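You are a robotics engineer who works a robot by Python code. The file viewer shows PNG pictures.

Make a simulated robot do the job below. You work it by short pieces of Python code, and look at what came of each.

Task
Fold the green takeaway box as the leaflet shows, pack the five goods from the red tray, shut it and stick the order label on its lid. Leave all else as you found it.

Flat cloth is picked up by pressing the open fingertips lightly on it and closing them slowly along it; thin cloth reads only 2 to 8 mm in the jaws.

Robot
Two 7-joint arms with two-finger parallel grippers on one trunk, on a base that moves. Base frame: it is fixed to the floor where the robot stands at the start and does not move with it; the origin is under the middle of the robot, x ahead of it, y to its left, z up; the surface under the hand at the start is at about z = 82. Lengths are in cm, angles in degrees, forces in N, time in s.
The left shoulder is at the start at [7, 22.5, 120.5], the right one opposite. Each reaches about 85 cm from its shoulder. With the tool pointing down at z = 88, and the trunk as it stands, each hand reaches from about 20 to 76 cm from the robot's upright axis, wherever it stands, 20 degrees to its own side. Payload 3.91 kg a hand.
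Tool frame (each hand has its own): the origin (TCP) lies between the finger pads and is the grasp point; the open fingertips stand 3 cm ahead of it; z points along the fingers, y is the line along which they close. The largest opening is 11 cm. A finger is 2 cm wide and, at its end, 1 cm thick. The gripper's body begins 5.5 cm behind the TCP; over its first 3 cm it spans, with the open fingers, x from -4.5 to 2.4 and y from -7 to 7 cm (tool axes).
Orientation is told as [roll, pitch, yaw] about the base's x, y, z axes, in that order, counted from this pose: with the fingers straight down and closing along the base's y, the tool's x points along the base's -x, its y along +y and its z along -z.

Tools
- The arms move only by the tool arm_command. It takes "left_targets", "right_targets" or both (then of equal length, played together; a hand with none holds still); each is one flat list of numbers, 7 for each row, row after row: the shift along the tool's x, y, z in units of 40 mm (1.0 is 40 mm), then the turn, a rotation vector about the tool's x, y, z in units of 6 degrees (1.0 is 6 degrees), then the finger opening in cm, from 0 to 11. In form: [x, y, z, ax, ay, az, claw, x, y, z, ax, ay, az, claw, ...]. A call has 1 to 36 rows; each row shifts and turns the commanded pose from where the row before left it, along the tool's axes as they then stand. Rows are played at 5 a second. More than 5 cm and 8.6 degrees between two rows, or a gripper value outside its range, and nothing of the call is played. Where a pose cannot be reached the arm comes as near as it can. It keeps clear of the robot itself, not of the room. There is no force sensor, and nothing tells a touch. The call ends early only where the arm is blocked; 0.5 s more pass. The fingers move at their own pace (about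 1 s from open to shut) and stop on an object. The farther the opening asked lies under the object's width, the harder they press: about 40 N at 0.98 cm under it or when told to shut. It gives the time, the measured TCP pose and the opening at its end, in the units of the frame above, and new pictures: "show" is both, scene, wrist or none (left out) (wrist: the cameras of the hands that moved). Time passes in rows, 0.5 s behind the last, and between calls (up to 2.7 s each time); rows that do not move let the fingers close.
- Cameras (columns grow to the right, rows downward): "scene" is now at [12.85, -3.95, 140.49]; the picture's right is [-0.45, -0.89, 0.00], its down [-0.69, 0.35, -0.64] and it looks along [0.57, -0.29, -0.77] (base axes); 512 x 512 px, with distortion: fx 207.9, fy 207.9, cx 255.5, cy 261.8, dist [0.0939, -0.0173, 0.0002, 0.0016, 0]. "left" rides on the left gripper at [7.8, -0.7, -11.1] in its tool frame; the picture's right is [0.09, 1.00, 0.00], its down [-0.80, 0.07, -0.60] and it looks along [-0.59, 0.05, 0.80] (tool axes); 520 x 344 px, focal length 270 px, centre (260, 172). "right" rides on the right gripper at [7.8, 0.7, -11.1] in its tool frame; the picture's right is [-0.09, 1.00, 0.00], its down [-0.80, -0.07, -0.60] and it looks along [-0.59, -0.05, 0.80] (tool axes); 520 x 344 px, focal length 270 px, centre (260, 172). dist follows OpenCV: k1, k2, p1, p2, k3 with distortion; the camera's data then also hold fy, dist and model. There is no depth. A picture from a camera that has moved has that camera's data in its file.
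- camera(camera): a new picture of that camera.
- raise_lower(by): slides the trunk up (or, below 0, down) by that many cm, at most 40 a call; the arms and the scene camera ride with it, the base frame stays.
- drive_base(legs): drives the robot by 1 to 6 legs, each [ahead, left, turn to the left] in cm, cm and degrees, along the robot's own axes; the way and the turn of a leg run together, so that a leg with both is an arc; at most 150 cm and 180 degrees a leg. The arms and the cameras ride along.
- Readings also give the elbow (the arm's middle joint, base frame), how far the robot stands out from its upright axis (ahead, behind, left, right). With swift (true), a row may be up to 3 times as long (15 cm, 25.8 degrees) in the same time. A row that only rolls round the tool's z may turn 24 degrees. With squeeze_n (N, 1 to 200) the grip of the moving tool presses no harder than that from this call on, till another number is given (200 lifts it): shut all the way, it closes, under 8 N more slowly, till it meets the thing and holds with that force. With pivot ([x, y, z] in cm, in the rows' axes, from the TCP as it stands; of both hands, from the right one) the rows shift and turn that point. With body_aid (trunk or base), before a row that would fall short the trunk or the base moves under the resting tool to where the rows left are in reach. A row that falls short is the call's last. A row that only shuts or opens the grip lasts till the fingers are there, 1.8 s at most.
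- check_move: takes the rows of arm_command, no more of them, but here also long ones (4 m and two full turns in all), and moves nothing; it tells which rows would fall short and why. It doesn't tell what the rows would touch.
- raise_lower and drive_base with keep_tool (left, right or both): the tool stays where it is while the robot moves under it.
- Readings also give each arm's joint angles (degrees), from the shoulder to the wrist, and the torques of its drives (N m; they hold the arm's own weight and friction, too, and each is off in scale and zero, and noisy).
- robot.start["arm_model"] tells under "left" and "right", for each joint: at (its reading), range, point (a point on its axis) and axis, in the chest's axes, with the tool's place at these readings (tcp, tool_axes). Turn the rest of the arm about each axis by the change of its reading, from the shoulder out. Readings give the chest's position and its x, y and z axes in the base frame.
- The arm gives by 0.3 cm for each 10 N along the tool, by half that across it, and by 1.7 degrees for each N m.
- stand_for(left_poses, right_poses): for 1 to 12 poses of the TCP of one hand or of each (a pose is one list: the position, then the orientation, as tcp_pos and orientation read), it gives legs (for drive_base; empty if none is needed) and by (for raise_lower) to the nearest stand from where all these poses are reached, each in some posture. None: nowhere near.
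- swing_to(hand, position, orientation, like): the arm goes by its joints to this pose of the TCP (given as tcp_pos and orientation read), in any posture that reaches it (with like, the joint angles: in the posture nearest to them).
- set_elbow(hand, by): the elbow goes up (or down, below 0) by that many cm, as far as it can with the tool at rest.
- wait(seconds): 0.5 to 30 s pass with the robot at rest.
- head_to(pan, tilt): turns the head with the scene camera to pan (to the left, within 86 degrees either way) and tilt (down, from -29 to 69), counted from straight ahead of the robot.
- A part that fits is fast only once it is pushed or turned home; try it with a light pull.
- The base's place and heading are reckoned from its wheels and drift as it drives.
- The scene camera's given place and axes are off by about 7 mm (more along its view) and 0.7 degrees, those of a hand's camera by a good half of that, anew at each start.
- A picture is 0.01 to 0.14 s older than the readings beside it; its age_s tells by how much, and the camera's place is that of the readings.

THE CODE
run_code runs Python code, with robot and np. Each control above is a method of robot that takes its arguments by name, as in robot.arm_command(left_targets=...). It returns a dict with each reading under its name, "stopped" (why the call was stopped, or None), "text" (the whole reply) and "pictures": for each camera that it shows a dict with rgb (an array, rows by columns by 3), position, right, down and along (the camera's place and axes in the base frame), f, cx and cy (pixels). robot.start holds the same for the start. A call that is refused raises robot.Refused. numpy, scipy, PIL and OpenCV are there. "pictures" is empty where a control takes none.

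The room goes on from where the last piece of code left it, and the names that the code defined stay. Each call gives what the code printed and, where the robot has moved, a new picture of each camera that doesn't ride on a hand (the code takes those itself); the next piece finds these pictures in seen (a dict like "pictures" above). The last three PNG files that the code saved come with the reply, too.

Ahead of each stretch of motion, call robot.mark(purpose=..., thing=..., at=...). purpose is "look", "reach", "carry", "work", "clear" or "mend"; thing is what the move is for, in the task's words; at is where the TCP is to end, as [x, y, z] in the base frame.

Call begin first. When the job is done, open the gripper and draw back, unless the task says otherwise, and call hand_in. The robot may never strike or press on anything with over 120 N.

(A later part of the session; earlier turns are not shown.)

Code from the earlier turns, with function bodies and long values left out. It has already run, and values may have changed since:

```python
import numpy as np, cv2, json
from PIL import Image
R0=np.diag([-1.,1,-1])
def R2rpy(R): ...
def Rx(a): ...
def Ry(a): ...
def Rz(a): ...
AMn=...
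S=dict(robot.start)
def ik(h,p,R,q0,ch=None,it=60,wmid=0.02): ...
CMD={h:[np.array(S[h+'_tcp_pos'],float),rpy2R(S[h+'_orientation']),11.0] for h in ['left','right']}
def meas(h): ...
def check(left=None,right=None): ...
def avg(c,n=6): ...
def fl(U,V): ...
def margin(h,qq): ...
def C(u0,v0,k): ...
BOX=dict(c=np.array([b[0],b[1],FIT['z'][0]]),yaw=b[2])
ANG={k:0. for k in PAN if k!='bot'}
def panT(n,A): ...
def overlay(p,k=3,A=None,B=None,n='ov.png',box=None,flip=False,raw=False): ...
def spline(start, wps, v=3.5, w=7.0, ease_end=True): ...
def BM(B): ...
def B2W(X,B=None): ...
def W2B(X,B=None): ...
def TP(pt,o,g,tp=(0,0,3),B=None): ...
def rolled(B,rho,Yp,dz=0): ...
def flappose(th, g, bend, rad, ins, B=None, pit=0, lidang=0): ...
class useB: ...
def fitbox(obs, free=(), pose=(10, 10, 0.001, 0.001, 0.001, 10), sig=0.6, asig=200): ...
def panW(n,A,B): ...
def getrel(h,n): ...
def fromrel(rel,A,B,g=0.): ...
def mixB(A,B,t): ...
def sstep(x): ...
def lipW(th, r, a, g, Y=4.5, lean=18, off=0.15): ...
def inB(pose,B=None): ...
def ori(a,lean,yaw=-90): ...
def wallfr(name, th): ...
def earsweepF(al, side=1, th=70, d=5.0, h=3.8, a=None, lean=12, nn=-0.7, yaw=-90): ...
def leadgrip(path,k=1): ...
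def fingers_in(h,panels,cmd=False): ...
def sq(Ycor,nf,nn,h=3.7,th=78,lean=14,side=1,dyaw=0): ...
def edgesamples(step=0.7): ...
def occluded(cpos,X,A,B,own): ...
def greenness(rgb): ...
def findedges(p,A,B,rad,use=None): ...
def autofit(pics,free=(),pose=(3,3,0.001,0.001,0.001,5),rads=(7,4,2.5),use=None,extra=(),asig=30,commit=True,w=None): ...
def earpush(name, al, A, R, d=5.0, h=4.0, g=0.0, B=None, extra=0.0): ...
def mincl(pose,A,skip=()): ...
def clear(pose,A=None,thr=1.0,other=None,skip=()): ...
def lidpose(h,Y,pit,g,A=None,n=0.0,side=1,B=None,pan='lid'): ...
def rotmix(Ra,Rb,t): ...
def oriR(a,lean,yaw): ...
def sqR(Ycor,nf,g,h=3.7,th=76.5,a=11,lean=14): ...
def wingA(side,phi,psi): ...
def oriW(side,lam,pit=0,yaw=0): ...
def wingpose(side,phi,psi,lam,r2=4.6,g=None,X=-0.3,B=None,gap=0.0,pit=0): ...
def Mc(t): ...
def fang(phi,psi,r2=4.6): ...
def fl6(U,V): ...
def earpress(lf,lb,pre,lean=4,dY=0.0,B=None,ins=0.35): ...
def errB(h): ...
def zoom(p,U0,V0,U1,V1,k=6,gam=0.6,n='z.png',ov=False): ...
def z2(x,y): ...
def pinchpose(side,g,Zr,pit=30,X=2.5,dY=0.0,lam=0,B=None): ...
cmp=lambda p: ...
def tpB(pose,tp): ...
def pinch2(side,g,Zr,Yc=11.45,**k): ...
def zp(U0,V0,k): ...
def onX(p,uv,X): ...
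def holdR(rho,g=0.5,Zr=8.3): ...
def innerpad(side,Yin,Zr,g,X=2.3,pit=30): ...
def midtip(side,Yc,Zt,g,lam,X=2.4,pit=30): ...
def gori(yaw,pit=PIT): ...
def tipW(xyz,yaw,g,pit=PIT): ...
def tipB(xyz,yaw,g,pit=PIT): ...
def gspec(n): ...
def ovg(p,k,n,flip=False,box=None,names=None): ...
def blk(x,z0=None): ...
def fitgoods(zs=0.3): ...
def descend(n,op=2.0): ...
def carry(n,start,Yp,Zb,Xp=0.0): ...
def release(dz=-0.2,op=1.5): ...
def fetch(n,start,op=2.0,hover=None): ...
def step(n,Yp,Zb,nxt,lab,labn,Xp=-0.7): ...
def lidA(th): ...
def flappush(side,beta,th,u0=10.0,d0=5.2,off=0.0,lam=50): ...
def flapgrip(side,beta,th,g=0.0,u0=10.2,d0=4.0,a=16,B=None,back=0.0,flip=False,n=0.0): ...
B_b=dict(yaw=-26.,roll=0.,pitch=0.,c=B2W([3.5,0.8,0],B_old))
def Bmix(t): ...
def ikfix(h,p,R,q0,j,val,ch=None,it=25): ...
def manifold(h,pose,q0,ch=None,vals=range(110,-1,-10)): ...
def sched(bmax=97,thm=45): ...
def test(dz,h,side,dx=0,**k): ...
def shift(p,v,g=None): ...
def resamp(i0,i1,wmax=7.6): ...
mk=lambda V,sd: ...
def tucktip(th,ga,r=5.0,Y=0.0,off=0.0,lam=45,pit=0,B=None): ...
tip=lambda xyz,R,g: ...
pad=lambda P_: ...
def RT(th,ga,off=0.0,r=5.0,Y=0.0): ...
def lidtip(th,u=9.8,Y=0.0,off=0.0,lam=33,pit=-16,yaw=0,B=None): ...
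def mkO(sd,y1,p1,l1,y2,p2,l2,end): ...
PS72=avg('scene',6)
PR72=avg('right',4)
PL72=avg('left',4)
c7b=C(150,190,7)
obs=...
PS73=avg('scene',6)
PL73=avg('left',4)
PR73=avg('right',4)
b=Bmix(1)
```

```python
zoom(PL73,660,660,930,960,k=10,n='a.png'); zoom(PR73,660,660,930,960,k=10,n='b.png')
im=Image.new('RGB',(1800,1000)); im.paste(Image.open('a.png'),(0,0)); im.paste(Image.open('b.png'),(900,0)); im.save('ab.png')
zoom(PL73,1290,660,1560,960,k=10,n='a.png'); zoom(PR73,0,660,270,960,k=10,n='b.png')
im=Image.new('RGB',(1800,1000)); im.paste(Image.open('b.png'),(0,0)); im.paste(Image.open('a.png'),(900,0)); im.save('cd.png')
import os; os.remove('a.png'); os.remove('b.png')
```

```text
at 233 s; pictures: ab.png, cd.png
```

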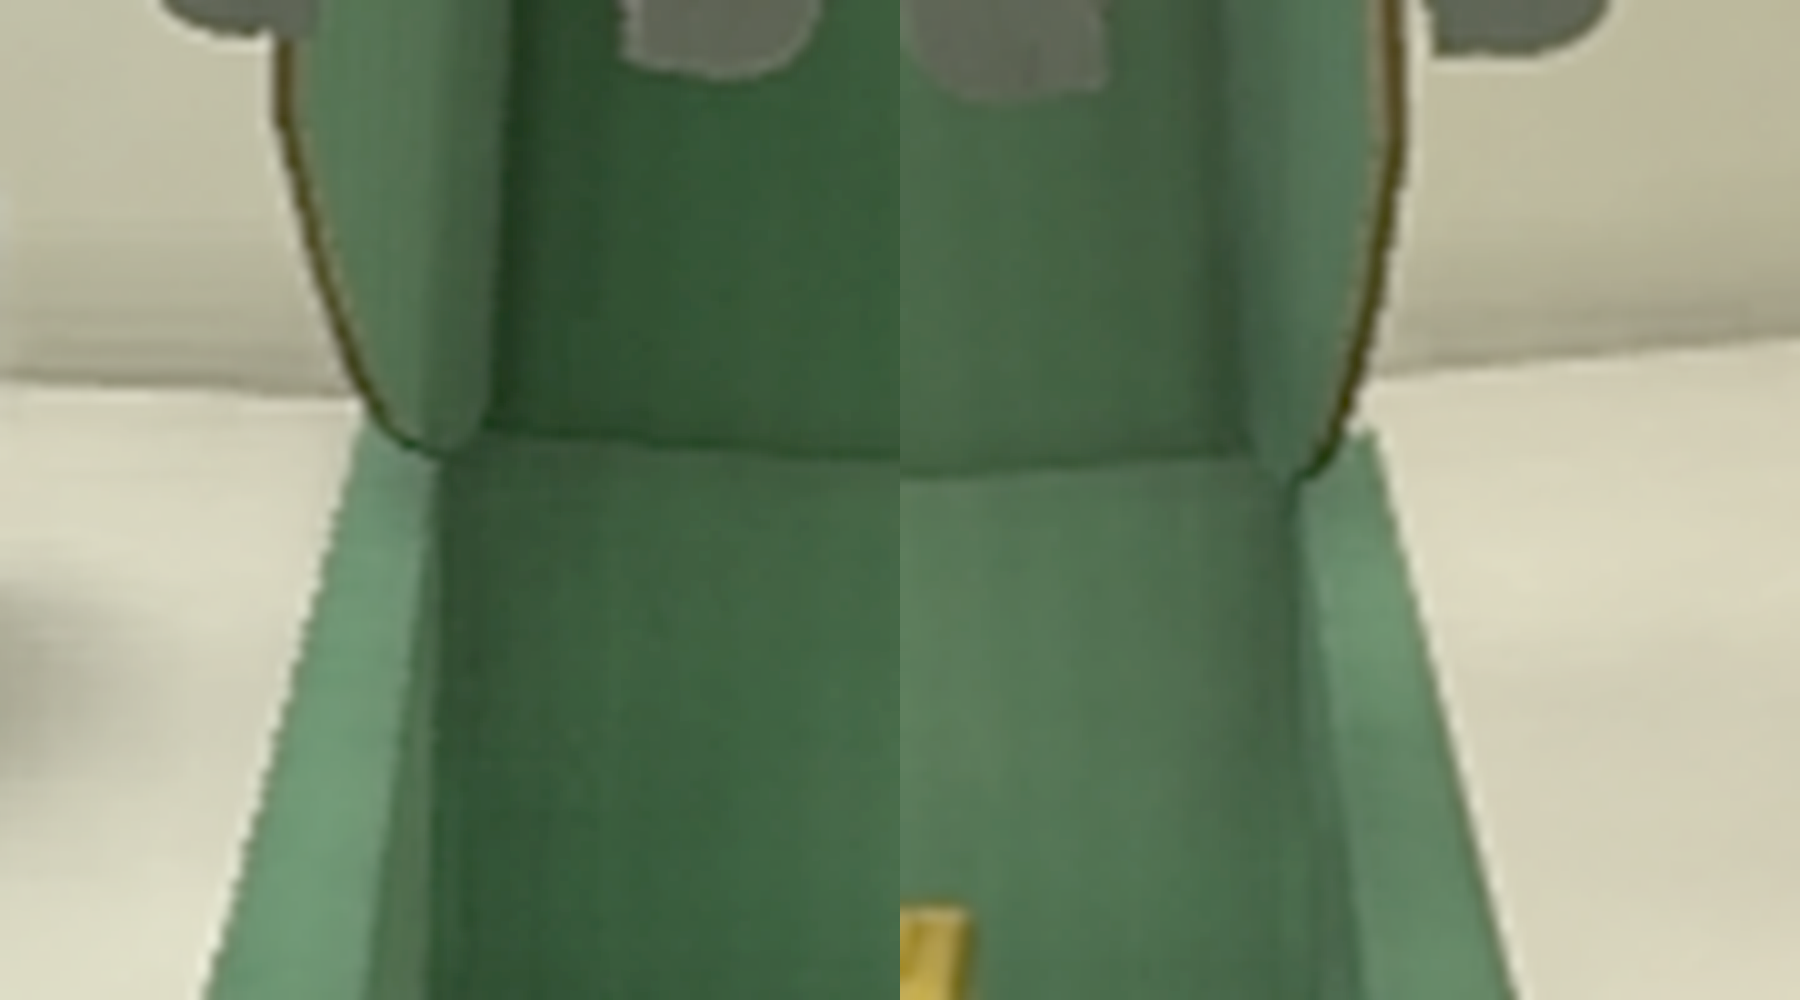

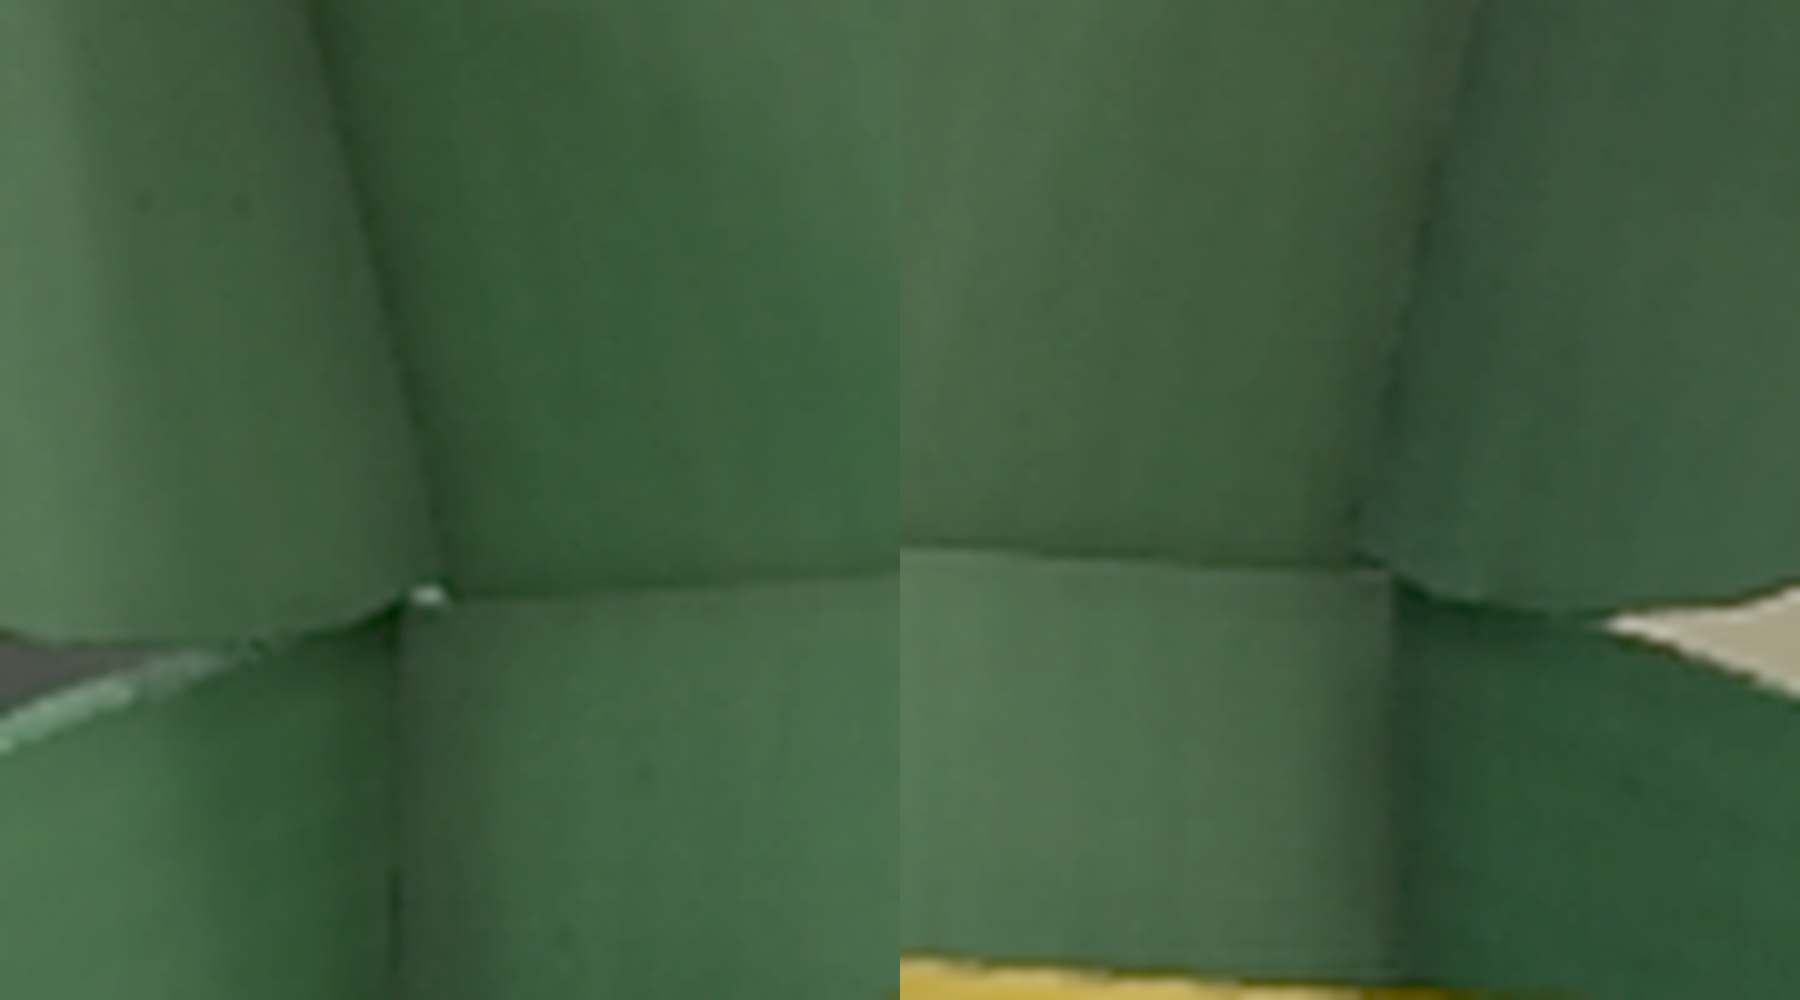

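```python
ANG['lid']=lidA(20); ANG['dL']=77; ANG['dR']=79
overlay(PS73,k=6,box=(170,200,350,360),n='s.png')
overlay(PL73,k=3,flip=True,n='l.png')
overlay(PR73,k=3,flip=True,n='r.png')
```

```text
at 233 s; pictures: s.png, l.png, r.png
```

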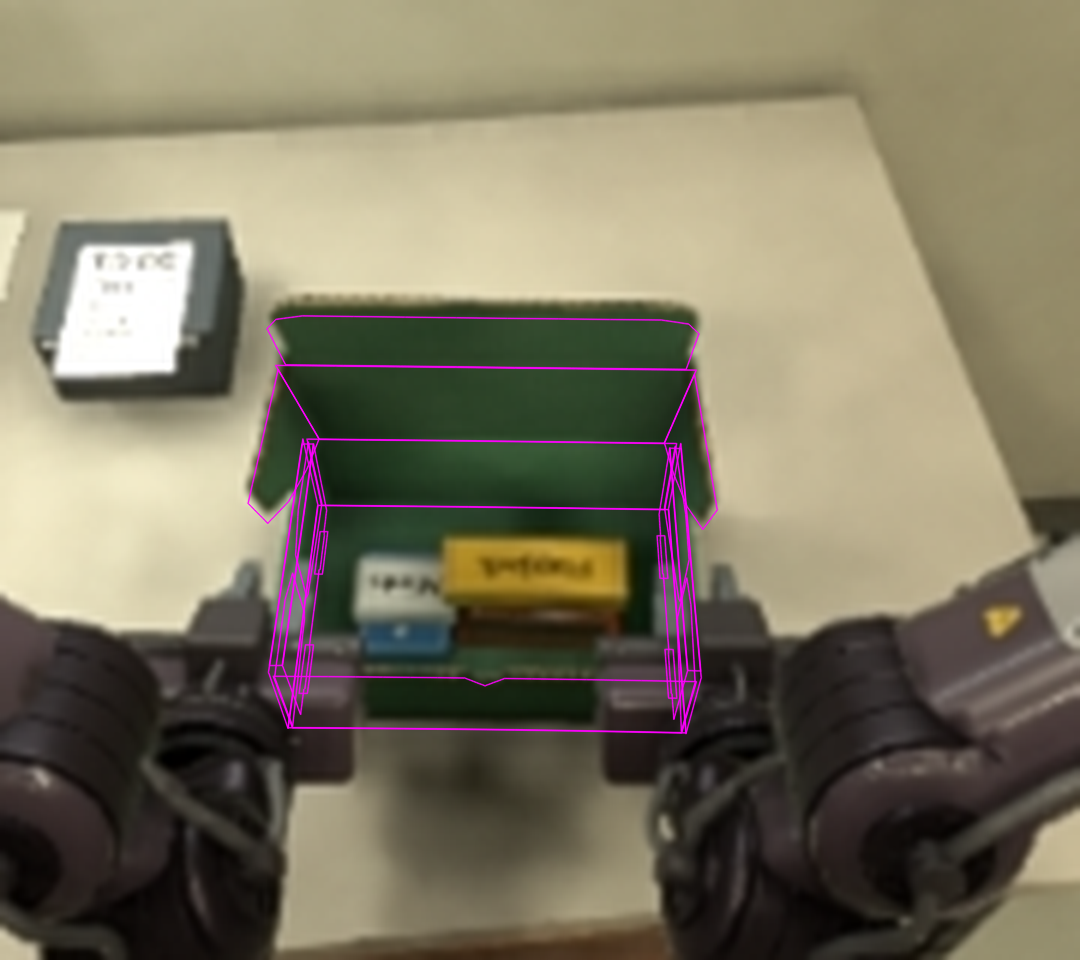

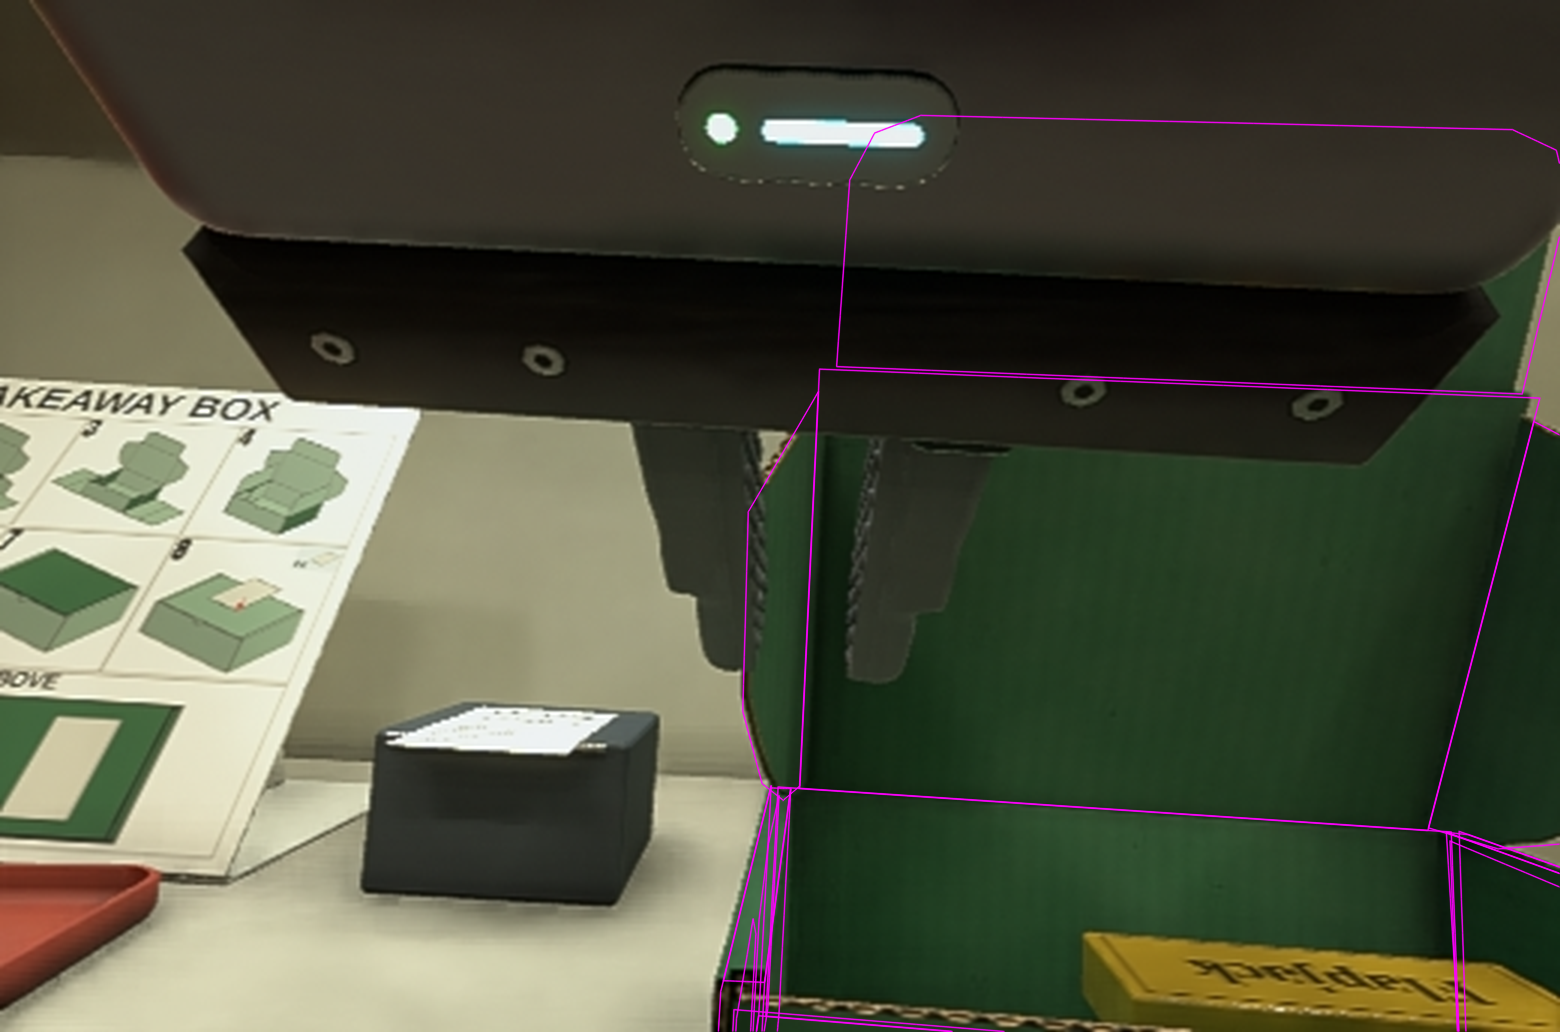

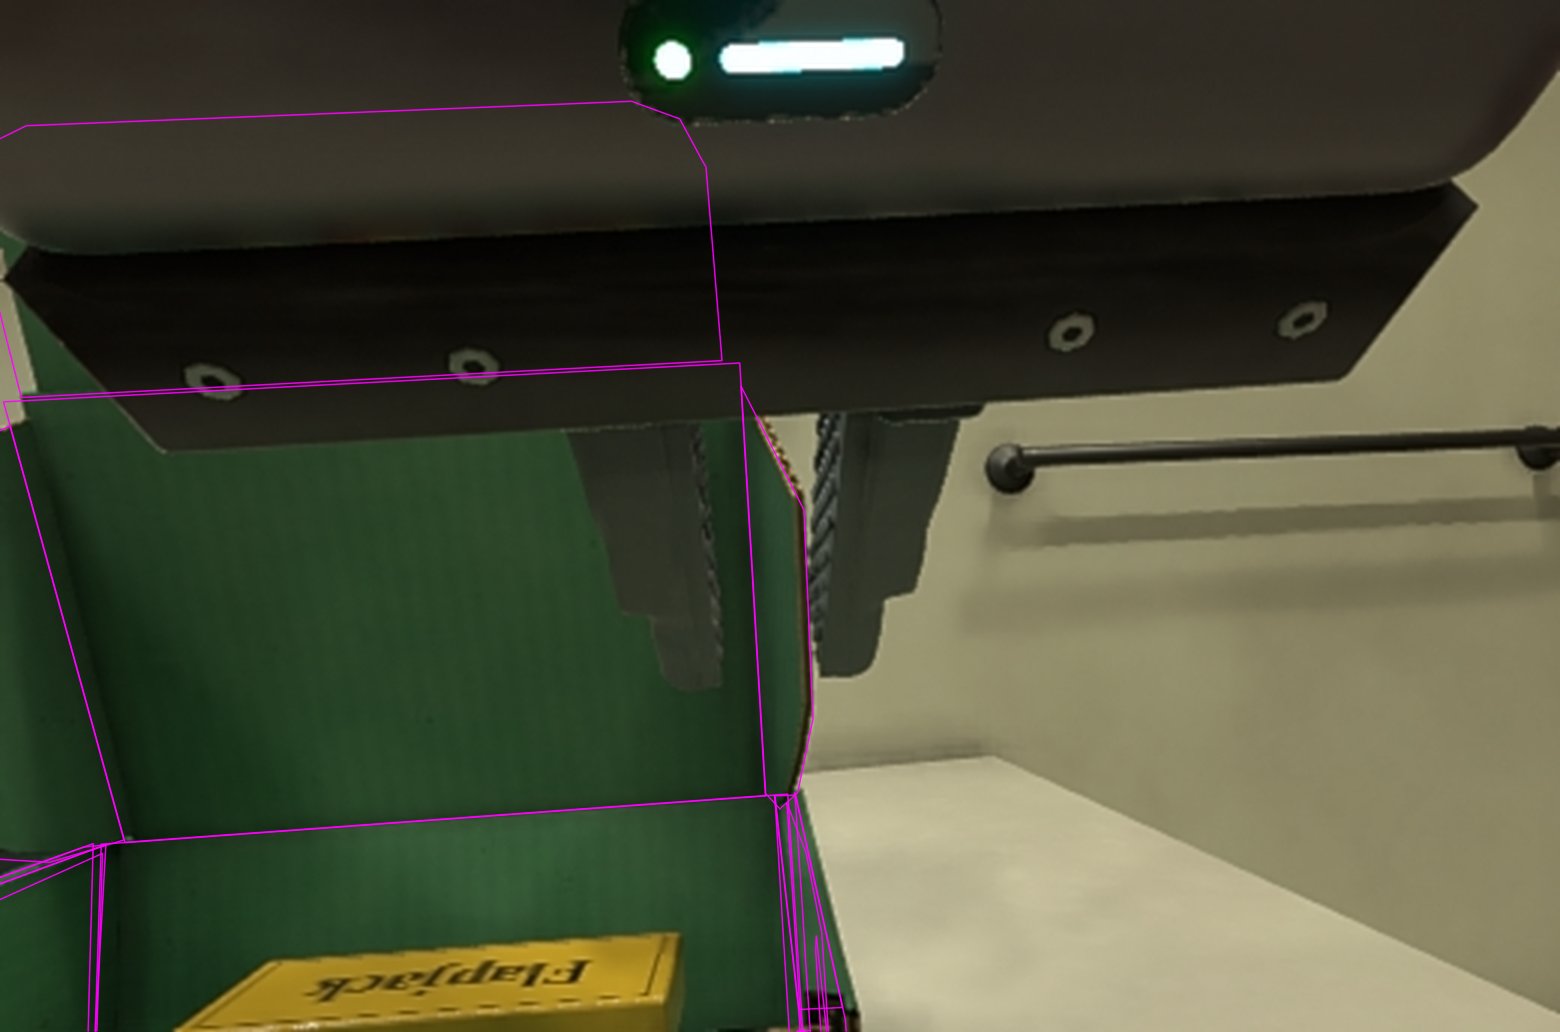

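```python
zoom(PL73,1380,330,1560,510,k=15,n='a.png'); zoom(PR73,0,330,180,510,k=15,n='b.png')
im=Image.new('RGB',(1800,900)); im.paste(Image.open('b.png'),(0,0)); im.paste(Image.open('a.png'),(900,0)); im.save('ab.png')
zoom(PL73,660,900,900,1032,k=11,n='a.png'); zoom(PR73,690,900,930,1032,k=11,n='b.png')
im=Image.new('RGB',(1760,484)); im.paste(Image.open('a.png'),(0,0)); im.paste(Image.open('b.png'),(880,0)); im.save('cd.png')
os.remove('a.png'); os.remove('b.png')
```

```text
at 233 s; pictures: ab.png, cd.png
```

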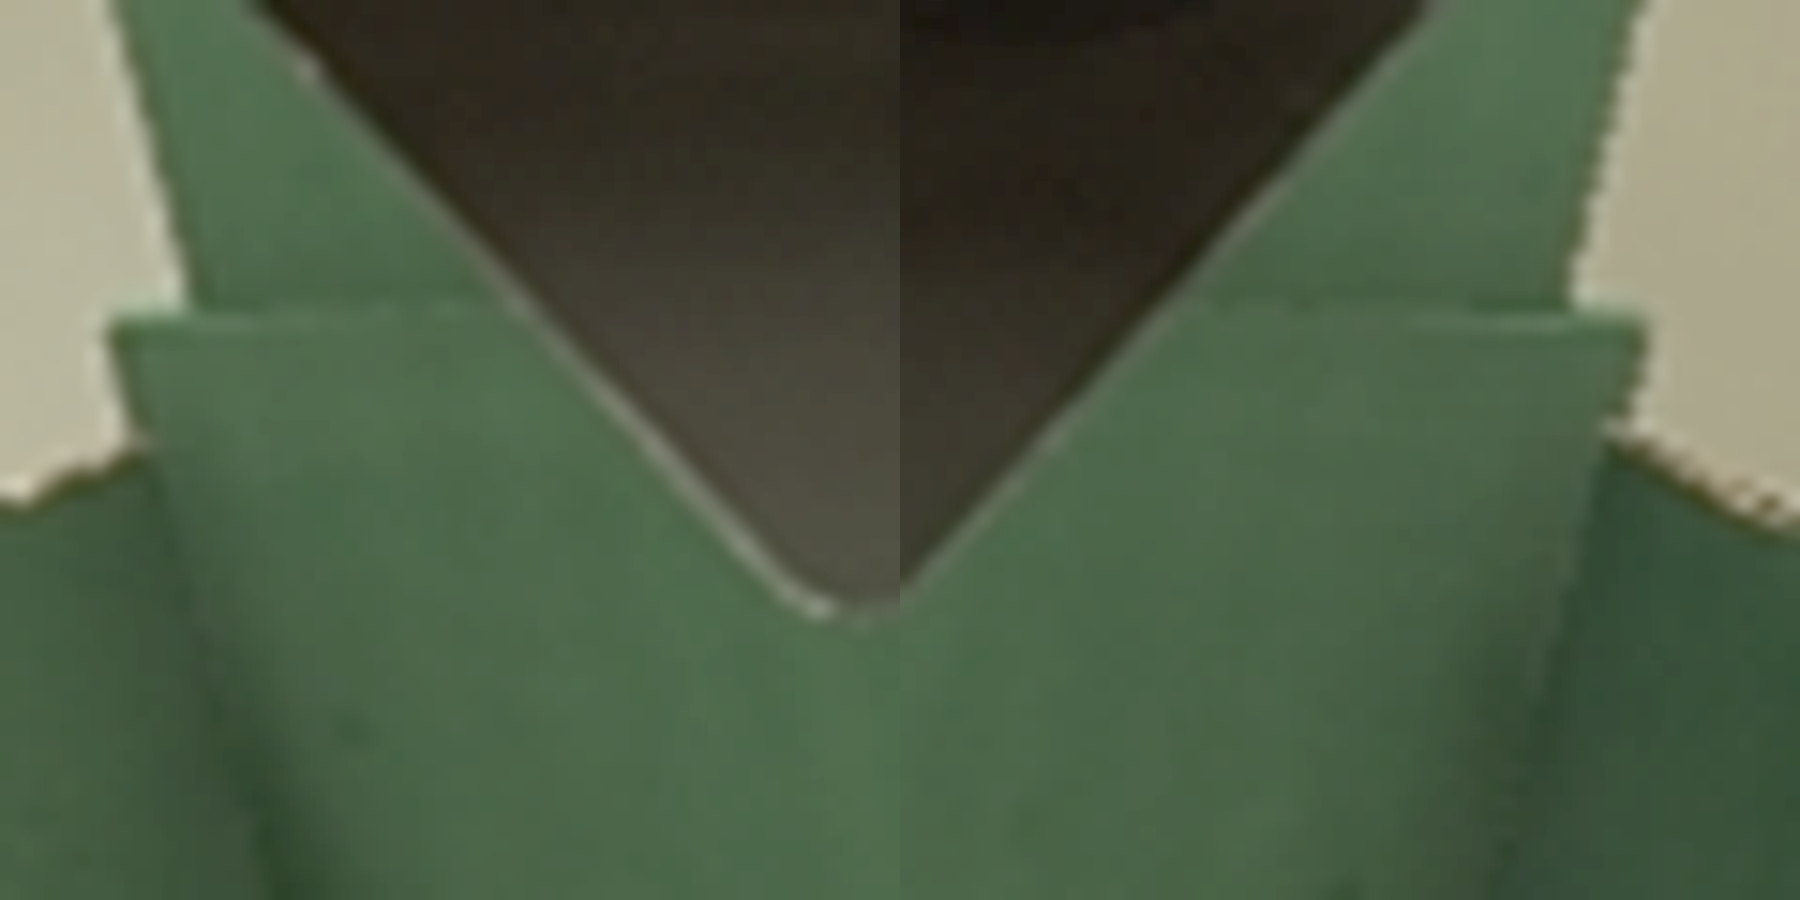

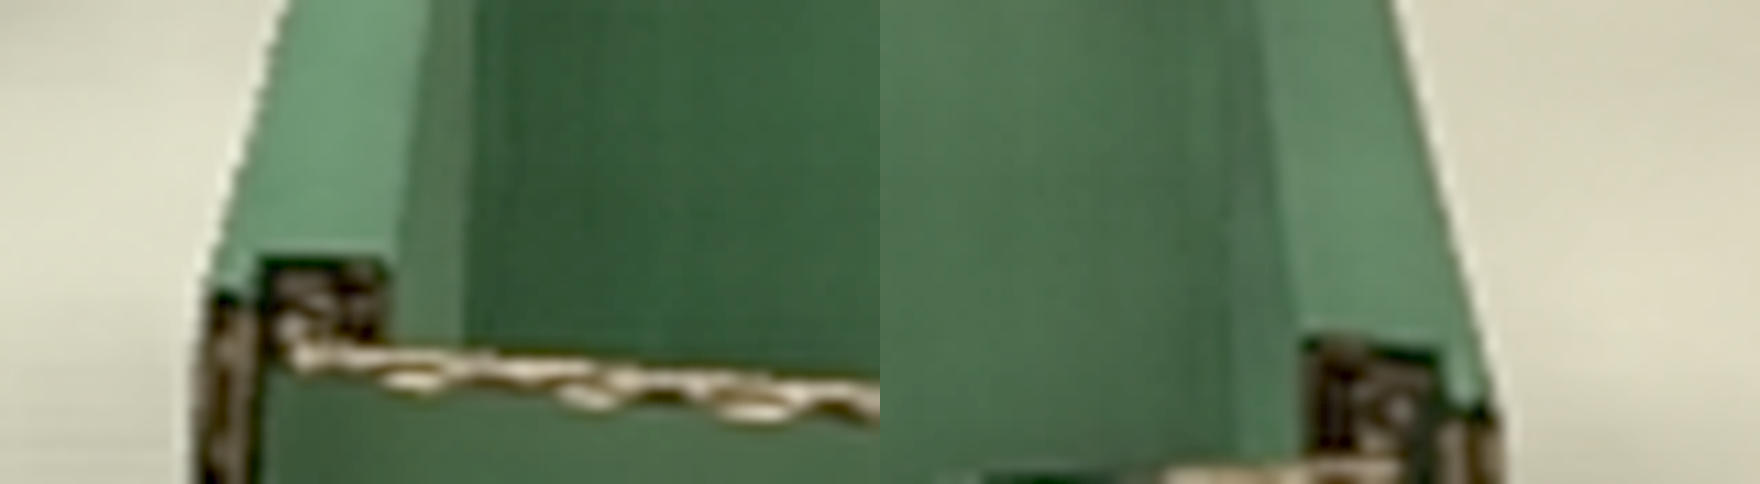

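```python
c6=C(170,200,6)
obs=[(PR73,'lid',(30.15,10.78),fl(21.6,394.4)),(PR73,'tuck',(30.25,10.25),fl(38,391)),(PL73,'lid',(30.15,-10.78),fl(1529.6,395)),(PL73,'tuck',(30.25,-10.25),fl(1513.6,392)),
(PR73,'lid',(15.4,10.72),fl(131,840)),(PL73,'lid',(15.4,-10.72),fl(1430,829.6)),(PL73,'lid',(15.4,10.72),fl(802,788)),(PR73,'lid',(15.4,-10.72),fl(767,796.6)),
(PL73,'oL',(-7.74,19.54),fl(722.7,980.5)),(PR73,'oR',(-7.74,-19.54),fl(850.4,1012.4)),
(PS73,'fw',(-14.2,0),c6(486,678)),(PS73,'tuck',(37.5,0),c6(485,300)),(PS73,'dL',(21.7,17.5),c6(268,512)),(PS73,'dR',(21.7,-17.5),c6(702,517)),(PS73,'dL',(27.05,17.5),c6(252,497)),(PS73,'dR',(27.05,-17.5),c6(716,500))]
fitbox(obs,free=('lid','dL','dR'),pose=(3,3,0.5,0.001,0.001,5))
print(BOX,W2B(BOX['c'],B_b))
overlay(PS73,k=6,box=(170,200,350,360),n='s.png')
overlay(PL73,k=3,flip=True,n='l.png')
```

```text
shift [ 0.02 -0.08  0.1   0.    0.   -0.15] {'lid': (18.6, 0.2), 'dL': (77.8, 1.3), 'dR': (79.9, 1.2)} res [1.  0.8 0.5 0.8 0.5 0.8 1.1 1.3 1.3 0.7 1.  0.4 0.9 1.2 0.6 0.2]
{'yaw': np.float64(-26.84929709076273), 'roll': np.float64(2.3589004163512333e-05), 'c': array([ 45.79, -28.85,  82.35]), 'pitch': np.float64(1.4791561411991958e-05)} [ 0.02 -0.08  0.1 ]
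at 233 s; pictures: s.png, l.png
```

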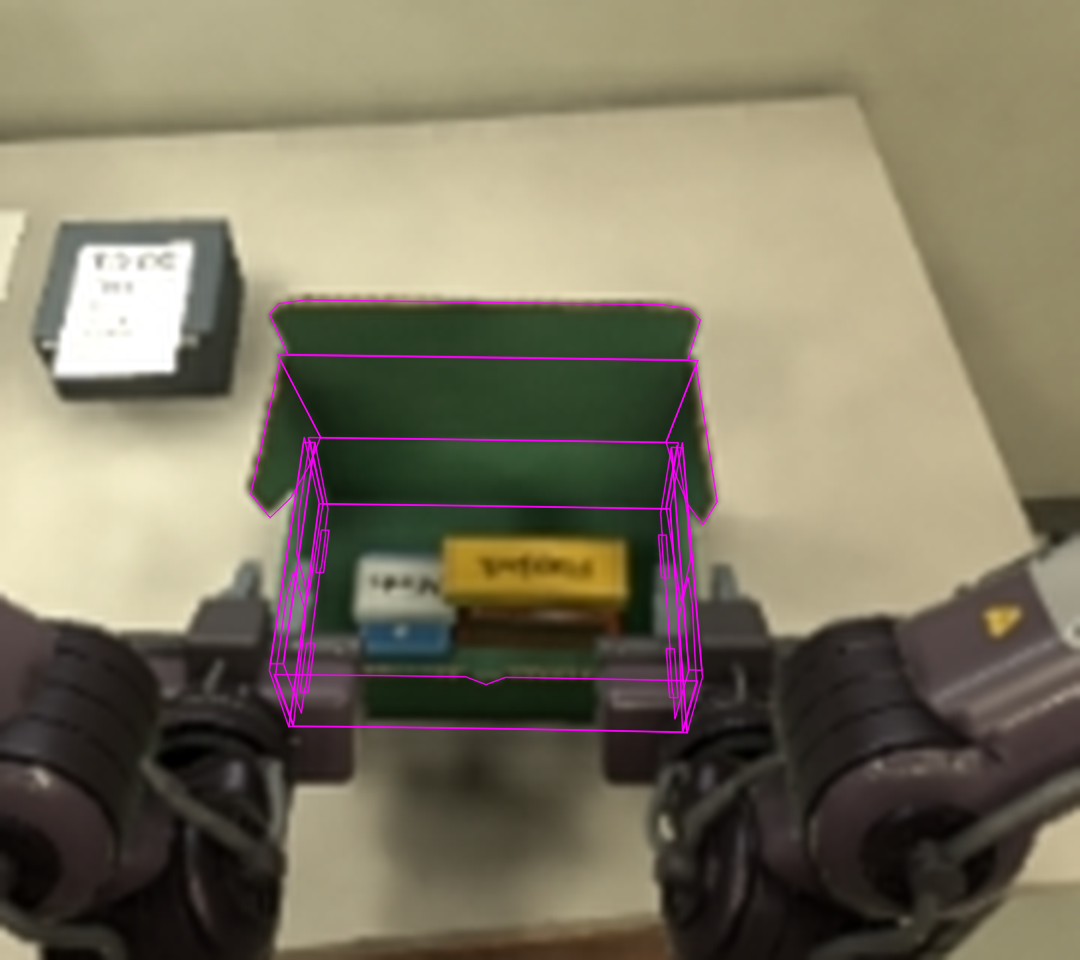

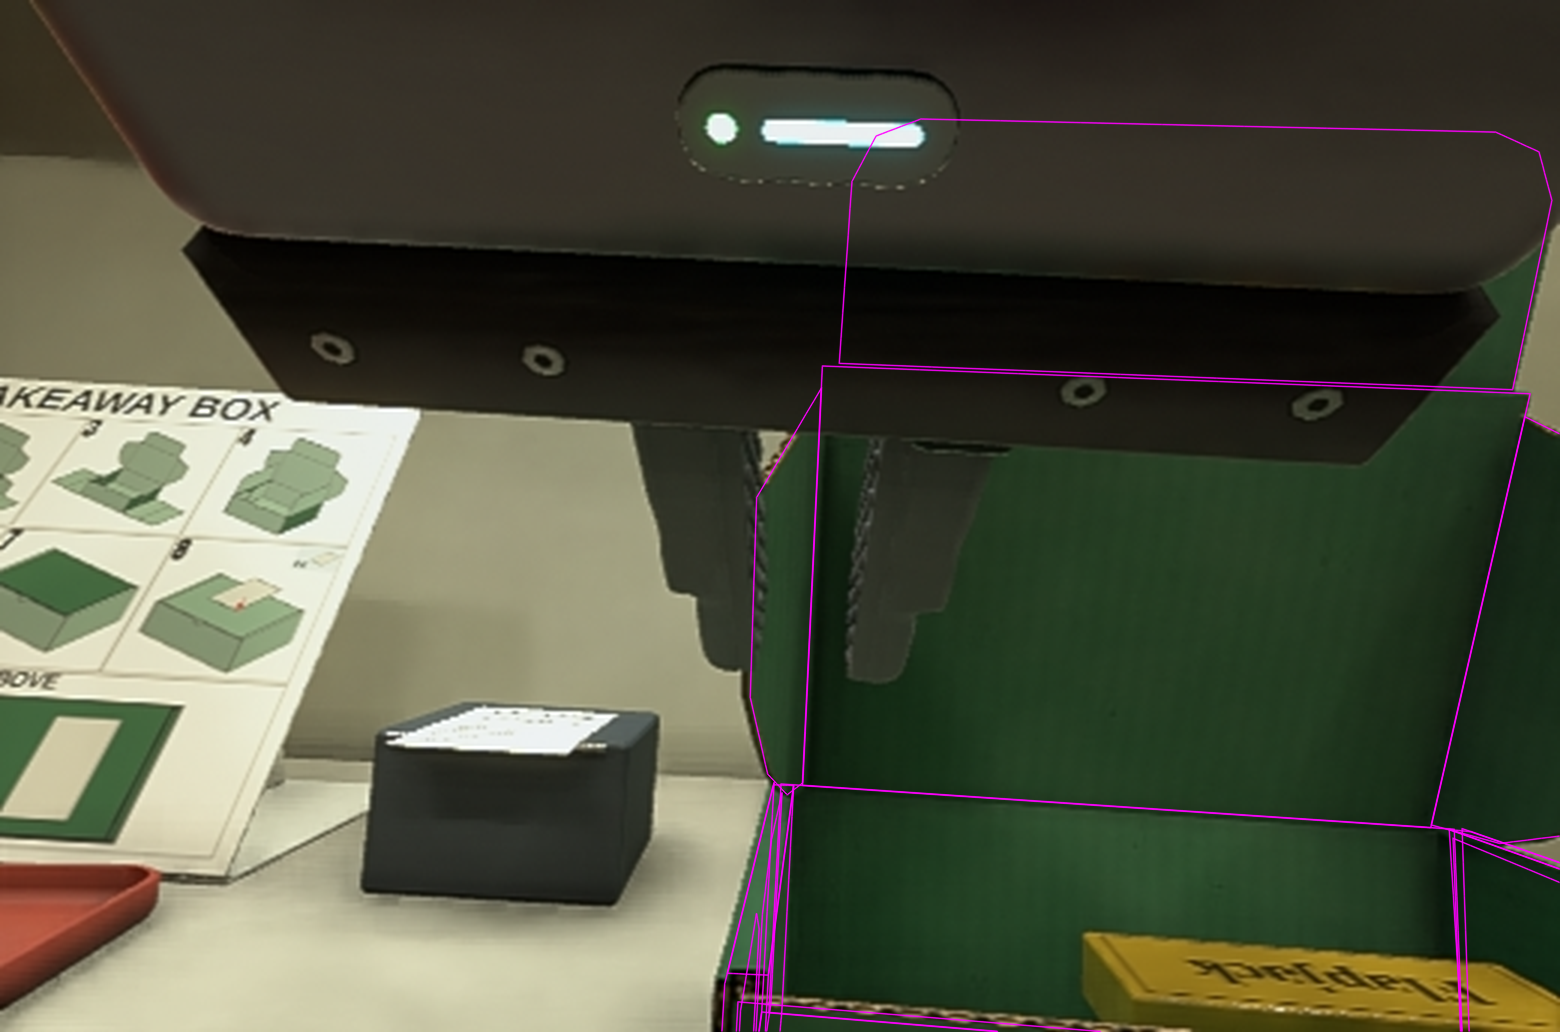

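```python
ANG['dL']=75.7; ANG['dR']=79.5
BOX['roll']=0;BOX['pitch']=0
th_now=ANG['lid']+ANG['bw']-90; print('theta',th_now)
def lidgeo(th,ga):
    A=dict(ANG,lid=lidA(th),tuck=ga); Rl,tl=panT('lid',A); Rt,tt=panT('tuck',A)
    return (lambda s,Y:Rl@np.array([30.25-s,Y,-0.2])+tl),(lambda r,Y:Rt@np.array([30.25+r,Y,-0.2])+tt),-Rl[:,2],-Rt[:,2]
def oriV(pit,lam=0): return Ry(-pit)@Rx(lam)@Rz(90)@R0      # closing along X, tool +y toward -X (front finger), camera on the right
def vgrip(th,ga,r=4.8,s=4.8,Y=3.0,dg=0.0,B=None):
    L,T,nl,nt=lidgeo(th,ga); a,b=T(r,Y),L(s,Y); d=b-a; pit=np.degrees(np.arctan2(d[2],d[0]))
    return TP((a+b)/2,oriV(pit),np.linalg.norm(d)+dg,(0,0,3.0),B)
def tuckpush(th,ga,g,pit,r=4.8,Y=3.0,off=0.0,B=None):
    L,T,nl,nt=lidgeo(th,ga); R=oriV(pit)
    if R[:,1]@nt<0:   # rounded outer corner of the front finger bears
        return TP(T(r+0.55,Y)+nt*(0.35+off),R,g,(0,g/2+0.55,2.68),B)
    return TP(T(r,Y)+nt*off,R,g,(0,g/2,3.0),B)
print(oriV(0))
for th in (30,):
  for ga in (105,109,112,115): p=vgrip(th,ga); print(ga,round(p[2],2),np.round(tpB(p,(0,0,3)),2),np.round(R2rpy(BM(BOX).T@p[1]),1))
# left pinch candidates against the tuck's sweep
for u0,d0,a in [(6.5,4.5,45),(6,4.5,42),(5.5,4.0,42),(5.5,4.0,38),(5.0,4.0,38),(6,4.2,48)]:
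    for th,be in ((18,76),(28,90)):
        p=flapgrip(1,be,th,0.2,u0=u0,d0=d0,a=a); bad={}
        for ga in range(0,116,5):
            for s_ in clear(p,dict(ANG,lid=lidA(th),tuck=ga,dL=be),thr=1.2,skip=('dL',)):
                k,v=s_.split(); bad[k]=min(bad.get(k,9),float(v))
        q,e,an=ik('left',p[0],p[1],S['left_joint angles'])
        print((u0,d0,a),th,np.round(tpB(p,(0,0,3)),1),bad,np.round(q).astype(int),round(e,1),round(an,1))
```

```text
theta 18.237236132717115
[[-0. -1.  0.]
 [-1.  0.  0.]
 [ 0.  0. -1.]]
105 6.0 [-0.16  3.   16.75] [ 7.5  0.  90. ]
109 5.74 [-0.04  3.   16.63] [ 5.5  0.  90. ]
112 5.53 [ 0.06  3.   16.55] [ 4.  0. 90.]
115 5.33 [ 0.15  3.   16.47] [ 2.5  0.  90. ]
(6.5, 4.5, 45) 18 [ 1.5 11.9 12.5] {'body/tuck': 1.1} [  98   13 -147  113  -37  -73  172] 1.7 10.5
(6.5, 4.5, 45) 28 [ 0.7 10.8 11.2] {'body/tuck': 0.2} [  87   12 -147  107  -28  -89  172] 0.5 3.3
(6, 4.5, 42) 18 [ 1.7 11.9 12. ] {'body/tuck': 0.7} [  99   12 -147  113  -37  -69  172] 1.7 10.1
(6, 4.5, 42) 28 [ 0.9 10.8 10.8] {'body/tuck': -0.0} [  88   12 -147  107  -28  -86  172] 0.4 2.9
(5.5, 4.0, 42) 18 [ 2.3 11.8 11.7] {'body/tuck': 0.3} [  98   12 -147  112  -37  -68  172] 1.7 10.4
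(5.5, 4.0, 42) 28 [ 1.6 10.8 10.6] {'body/tuck': -0.1} [  88   12 -147  106  -28  -84  172] 0.5 3.1
(5.5, 4.0, 38) 18 [ 2.3 11.8 11.7] {'body/tuck': 0.1} [  80   46 -134  113   21  -53   89] 0.0 0.0
(5.5, 4.0, 38) 28 [ 1.6 10.8 10.6] {'body/tuck': 0.0, 'f-/tuck': 1.0} [  91   13 -147  108  -28  -80  172] 0.4 2.3
(5.0, 4.0, 38) 18 [ 2.5 11.8 11.2] {'body/tuck': 0.1} [  79   45 -133  112   21  -52   89] 0.0 0.0
(5.0, 4.0, 38) 28 [ 1.8 10.8 10.2] {'body/tuck': -0.1} [  90   12 -147  106  -28  -79  172] 0.4 2.5
(6, 4.2, 48) 18 [ 2.  11.8 12.1] {} [  95   12 -147  111  -37  -77  172] 1.9 11.4
(6, 4.2, 48) 28 [ 1.2 10.8 10.9] {'body/tuck': 0.3} [  85   11 -147  104  -27  -92  172] 0.6 4.2
at 233 s; pictures: none, as the robot has not moved
```

```python
def best(h,pose,ch=None,seeds=None,n=25):
    rs=np.random.RandomState(0); out=[]
    for i in range(n):
        q0=np.array(S[h+'_joint angles'])+(rs.randn(7)*30 if i else 0); q0=np.clip(q0,AMn[h]['rng'][:,0],AMn[h]['rng'][:,1])
        q,e,an=ik(h,pose[0],pose[1],q0,ch,wmid=0.1)
        if e<0.1 and an<0.5: out.append((round(margin(h,q)),np.round(q).astype(int).tolist()))
    return sorted(out,reverse=True)
for sd,h in((1,'left'),(-1,'right')):
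  for u0,d0,a in [(6.5,4.8,48),(6.5,4.8,52),(7,4.8,56)]:
    for th,be in ((18,76 if sd>0 else 79.5),(24,85),(28,90)):
        p=flapgrip(sd,be,th,0.2,u0=u0,d0=d0,a=a); bad={}; nm='dL' if sd>0 else 'dR'
        for ga in range(0,116,5):
            for s_ in clear(p,dict(ANG,lid=lidA(th),tuck=ga,**{nm:be}),thr=2.0,skip=(nm,)):
                k,v=s_.split(); bad[k]=min(bad.get(k,9),float(v))
        b=best(h,p,n=10)
        print(h,(u0,d0,a),th,bad,b[:1],b[-1:])
```

```text
left (6.5, 4.8, 48) 18 {'body/tuck': 1.9} [(32, [40, 53, -100, 112, 45, -39, 48])] [(32, [29, 53, -86, 112, 41, -37, 43])]
left (6.5, 4.8, 48) 24 {'body/tuck': 1.2} [(27, [16, 41, -78, 106, 57, -31, 30])] [(21, [27, 43, -92, 105, 63, -36, 35])]
left (6.5, 4.8, 48) 28 {'body/tuck': 0.8, 'f-/tuck': 1.9} [(23, [7, 34, -70, 101, 61, -23, 25])] [(23, [7, 34, -70, 101, 61, -23, 25])]
left (6.5, 4.8, 52) 18 {} [(34, [36, 52, -98, 109, 50, -34, 44])] [(34, [24, 51, -83, 110, 45, -31, 39])]
left (6.5, 4.8, 52) 24 {'body/tuck': 1.8} [(26, [11, 39, -74, 103, 58, -24, 28])] [(21, [21, 41, -86, 102, 63, -28, 33])]
left (6.5, 4.8, 52) 28 {'body/tuck': 1.5} [(23, [4, 31, -67, 98, 61, -16, 25])] [(23, [4, 31, -67, 98, 61, -16, 25])]
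left (7, 4.8, 56) 18 {} [(35, [20, 50, -81, 109, 48, -25, 36])] [(30, [33, 51, -96, 108, 54, -29, 41])]
left (7, 4.8, 56) 24 {} [(25, [8, 38, -71, 102, 59, -17, 27])] [(20, [15, 39, -81, 101, 64, -21, 30])]
left (7, 4.8, 56) 28 {} [(23, [1, 29, -64, 96, 61, -9, 24])] [(23, [1, 29, -64, 96, 61, -9, 24])]
right (6.5, 4.8, 48) 18 {'body/tuck': 1.6} [(30, [39, 46, -101, 110, 54, -45, 43])] [(28, [44, 45, -107, 109, 56, -47, 46])]
right (6.5, 4.8, 48) 24 {'body/tuck': 1.2} [] []
right (6.5, 4.8, 48) 28 {'body/tuck': 0.8, 'f+/tuck': 1.9} [] []
right (6.5, 4.8, 52) 18 {} [(26, [33, 44, -97, 107, 58, -39, 38])] [(26, [33, 44, -97, 107, 58, -39, 38])]
right (6.5, 4.8, 52) 24 {'body/tuck': 1.8} [] []
right (6.5, 4.8, 52) 28 {'body/tuck': 1.5} [] []
right (7, 4.8, 56) 18 {} [(23, [28, 43, -93, 106, 61, -33, 35])] [(23, [28, 43, -93, 106, 61, -33, 35])]
right (7, 4.8, 56) 24 {} [] []
right (7, 4.8, 56) 28 {} [] []
at 233 s; pictures: none, as the robot has not moved
```

```python
for h in('left','right'):
    p,R=meas(h); q=np.array(S[h+'_joint angles'],float)
    for v in range(int(q[0]),-10,-6):
        q2,e,el=ikfix(h,p,R,q,0,v,None); q=q2; print(h,v,np.round(q2).astype(int),round(e,2),np.round(el,1))
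GL=dict(u0=6.5,d0=4.8,a=52)
pre=flapgrip(1,75.7,th_now,2.6,back=4.0,**GL); gr=flapgrip(1,75.7,th_now,2.6,**GL)
path=spline(CMD['left'],[pre,gr],v=3,w=6)
print([np.round(tpB(p,(0,0,3)),1).tolist() for p in path]); check(left=path+[flapgrip(1,be,th,0,**GL) for be,th in((80,19),(85,22),(89,25),(90,28))])
```

```text
left 94 [  94   23 -149  124   -6  -84  147] 0.01 [ 46.4   6.7 134.3]
left 88 [  88   23 -136  122  -49  -85  180] 0.0 [ 46.3   6.6 131.7]
left 82 [  82   22 -130  119  -75  -86  200] 0.01 [ 45.9   5.8 128.9]
left 76 [  76   21 -124  116  -93  -88  214] 0.0 [ 45.3   5.9 126.1]
left 70 [  70   23 -118  115 -103  -92  218] 0.01 [ 44.6   7.3 123.6]
left 64 [  64   26 -111  114 -109  -96  217] 0.01 [ 43.7   9.  121.3]
left 58 [  58   28 -104  113 -113 -100  215] 0.01 [ 42.6  10.6 119.2]
left 52 [  52   30  -97  113 -117 -103  213] 0.01 [ 41.3  12.  117.2]
left 46 [  46   30  -90  112 -120 -107  211] 0.01 [ 39.8  13.1 115.4]
left 40 [  40   31  -83  111 -123 -110  208] 0.0 [ 38.1  14.1 113.7]
left 34 [  34   30  -76  111 -127 -113  205] 0.0 [ 36.3  14.8 112.1]
left 28 [  28   29  -69  110 -130 -117  202] 0.0 [ 34.2  15.3 110.5]
left 22 [  22   27  -61  110 -133 -120  198] 0.01 [ 31.9  15.5 109. ]
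left 16 [  16   24  -53  109 -137 -124  195] 0.01 [ 29.3  15.4 107.5]
left 10 [  10   20  -45  109 -141 -127  190] 0.01 [ 26.2  14.8 106.1]
left 4 [   4   14  -36  108 -146 -132  184] 0.01 [ 22.6  13.6 104.9]
left -2 [  -2    6  -25  107 -153 -137  177] 0.02 [ 18.1  11.1 104.1]
left -8 [  -8  -11   -9  106 -164 -143  162] 0.01 [ 11.9   5.  104.8]
right 86 [  86   26 -135  122  -31  -85  159] 0.01 [ 16.2 -53.5 130.9]
right 80 [  80   24 -126  119  -61  -86  183] 0.01 [ 16.5 -52.6 128.2]
right 74 [  74   23 -120  116  -84  -88  200] 0.01 [ 16.6 -51.7 125.4]
right 68 [  68   23 -114  114  -97  -91  208] 0.01 [ 15.6 -51.3 122.8]
right 62 [  62   25 -107  113 -105  -95  210] 0.01 [ 14.  -51.3 120.5]
right 56 [  56   26 -101  112 -110  -99  209] 0.01 [ 12.2 -51.2 118.3]
right 50 [  50   27  -94  111 -114 -102  207] 0.01 [ 10.4 -50.8 116.3]
right 44 [  44   28  -87  111 -118 -106  205] 0.01 [  8.6 -50.2 114.5]
right 38 [  38   27  -80  110 -121 -110  203] 0.01 [  6.9 -49.3 112.7]
right 32 [  32   27  -73  109 -125 -113  200] 0.01 [  5.1 -48.1 111.1]
right 26 [  26   25  -66  109 -128 -117  197] 0.01 [  3.5 -46.6 109.5]
right 20 [  20   23  -58  108 -132 -121  193] 0.01 [  1.9 -44.6 108. ]
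right 14 [  14   19  -50  107 -136 -125  189] 0.01 [  0.3 -42.1 106.6]
right 8 [   8   15  -42  107 -140 -129  184] 0.01 [ -1.1 -39.  105.3]
right 2 [   2    8  -33  106 -146 -134  178] 0.01 [ -2.2 -34.8 104.4]
right -4 [  -4   -3  -21  105 -154 -140  169] 0.0 [ -2.6 -29.  104.2]
[[-5.4, 11.7, 13.7], [-4.6, 12.5, 13.7], [-3.5, 12.8, 13.8], [-2.2, 12.7, 13.7], [0.0, 12.3, 12.8], [1.3, 12.0, 12.3]]
left hand would fall short: row 1, 2, 3, 4, 5 (row 1: joint 3 at its end (1 is at the shoulder); short by 0.5 cm and 2.0 degrees; another posture of the arm reaches the last pose; with body_aid the robot looks for a place from which the rows are in reach)
at 233 s; pictures: scene
```

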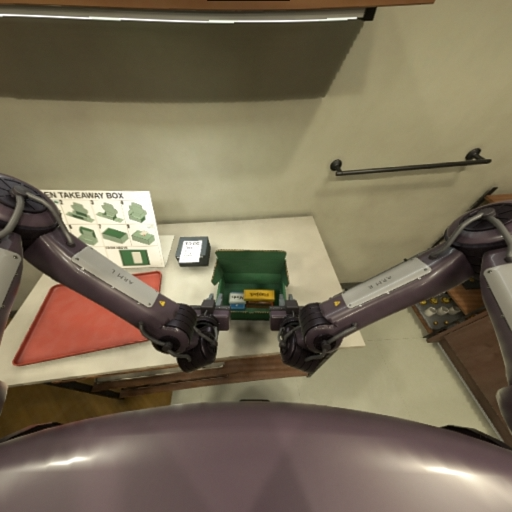

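```python
def man5(h,pose,q0,vals,ch=None):
    q=np.array(q0,float); out=[]
    for v in vals:
        q,e,el=ikfix(h,pose[0],pose[1],q,4,v,ch,it=60); out.append(q.copy()); print('  ',np.round(q).astype(int),round(e,2),np.round(el,1))
    return out
p,R=meas('left'); print('now'); _=man5('left',[p,R],S['left_joint angles'],range(-12,90,10))
print('pre'); _=man5('left',pre,S['left_joint angles'],range(-42,70,10))
```

```text
now
   [  93   23 -147  124  -12  -84  152] 0.0 [ 46.5   6.8 134.1]
   [  94   22 -150  124   -2  -84  144] 0.0 [ 46.4   6.6 134.4]
   [  94   22 -153  124    8  -84  137] 0.0 [ 46.4   6.3 134.5]
   [  94   21 -155  124   18  -84  129] 0.0 [ 46.4   5.9 134.5]
   [  94   20 -158  124   28  -84  122] 0.0 [ 46.3   5.4 134.2]
   [  93   18 -160  123   38  -84  114] 0.0 [ 46.2   4.8 133.8]
   [  92   17 -161  122   48  -85  106] 0.0 [ 46.1   4.2 133.3]
   [  91   16 -163  121   58  -85   98] 0.0 [ 45.9   3.5 132.5]
   [  89   14 -164  120   68  -86   90] 0.0 [ 45.7   2.7 131.7]
   [  87   12 -165  119   78  -86   82] 0.0 [ 45.4   1.8 130.9]
   [  86    9 -167  117   88  -87   75] 0.0 [ 44.9   0.6 130.1]
pre
   [ 100   -9 -169  118  -42  -87  207] 0.0 [ 40.7  -8.1 137.1]
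   [ 101  -10 -171  118  -32  -87  200] 0.0 [ 40.4  -8.4 137.8]
   [ 102  -11 -173  119  -22  -87  193] 0.0 [ 40.1  -8.6 138.3]
   [ 103  -12 -175  119  -12  -87  185] 0.0 [ 39.8  -8.9 138.6]
   [ 103  -13 -178  119   -2  -87  178] 0.0 [ 39.5  -9.2 138.7]
   [ 103  -14 -180  119    8  -87  171] 0.0 [ 39.3  -9.6 138.7]
   [ 102  -15 -183  119   18  -87  163] 0.0 [ 39.1  -9.9 138.4]
   [ 101  -16 -186  119   28  -87  156] 0.0 [ 38.9 -10.2 137.9]
   [ 100  -17 -188  118   38  -87  148] 0.0 [ 38.7 -10.5 137.3]
   [  99  -17 -191  117   48  -87  141] 0.0 [ 38.5 -10.8 136.5]
   [  97  -18 -194  116   58  -88  133] 0.0 [ 38.3 -11.1 135.5]
   [  94  -19 -196  115   68  -89  126] 0.0 [ 38.1 -11.4 134.4]
at 233 s; pictures: none, as the robot has not moved
```

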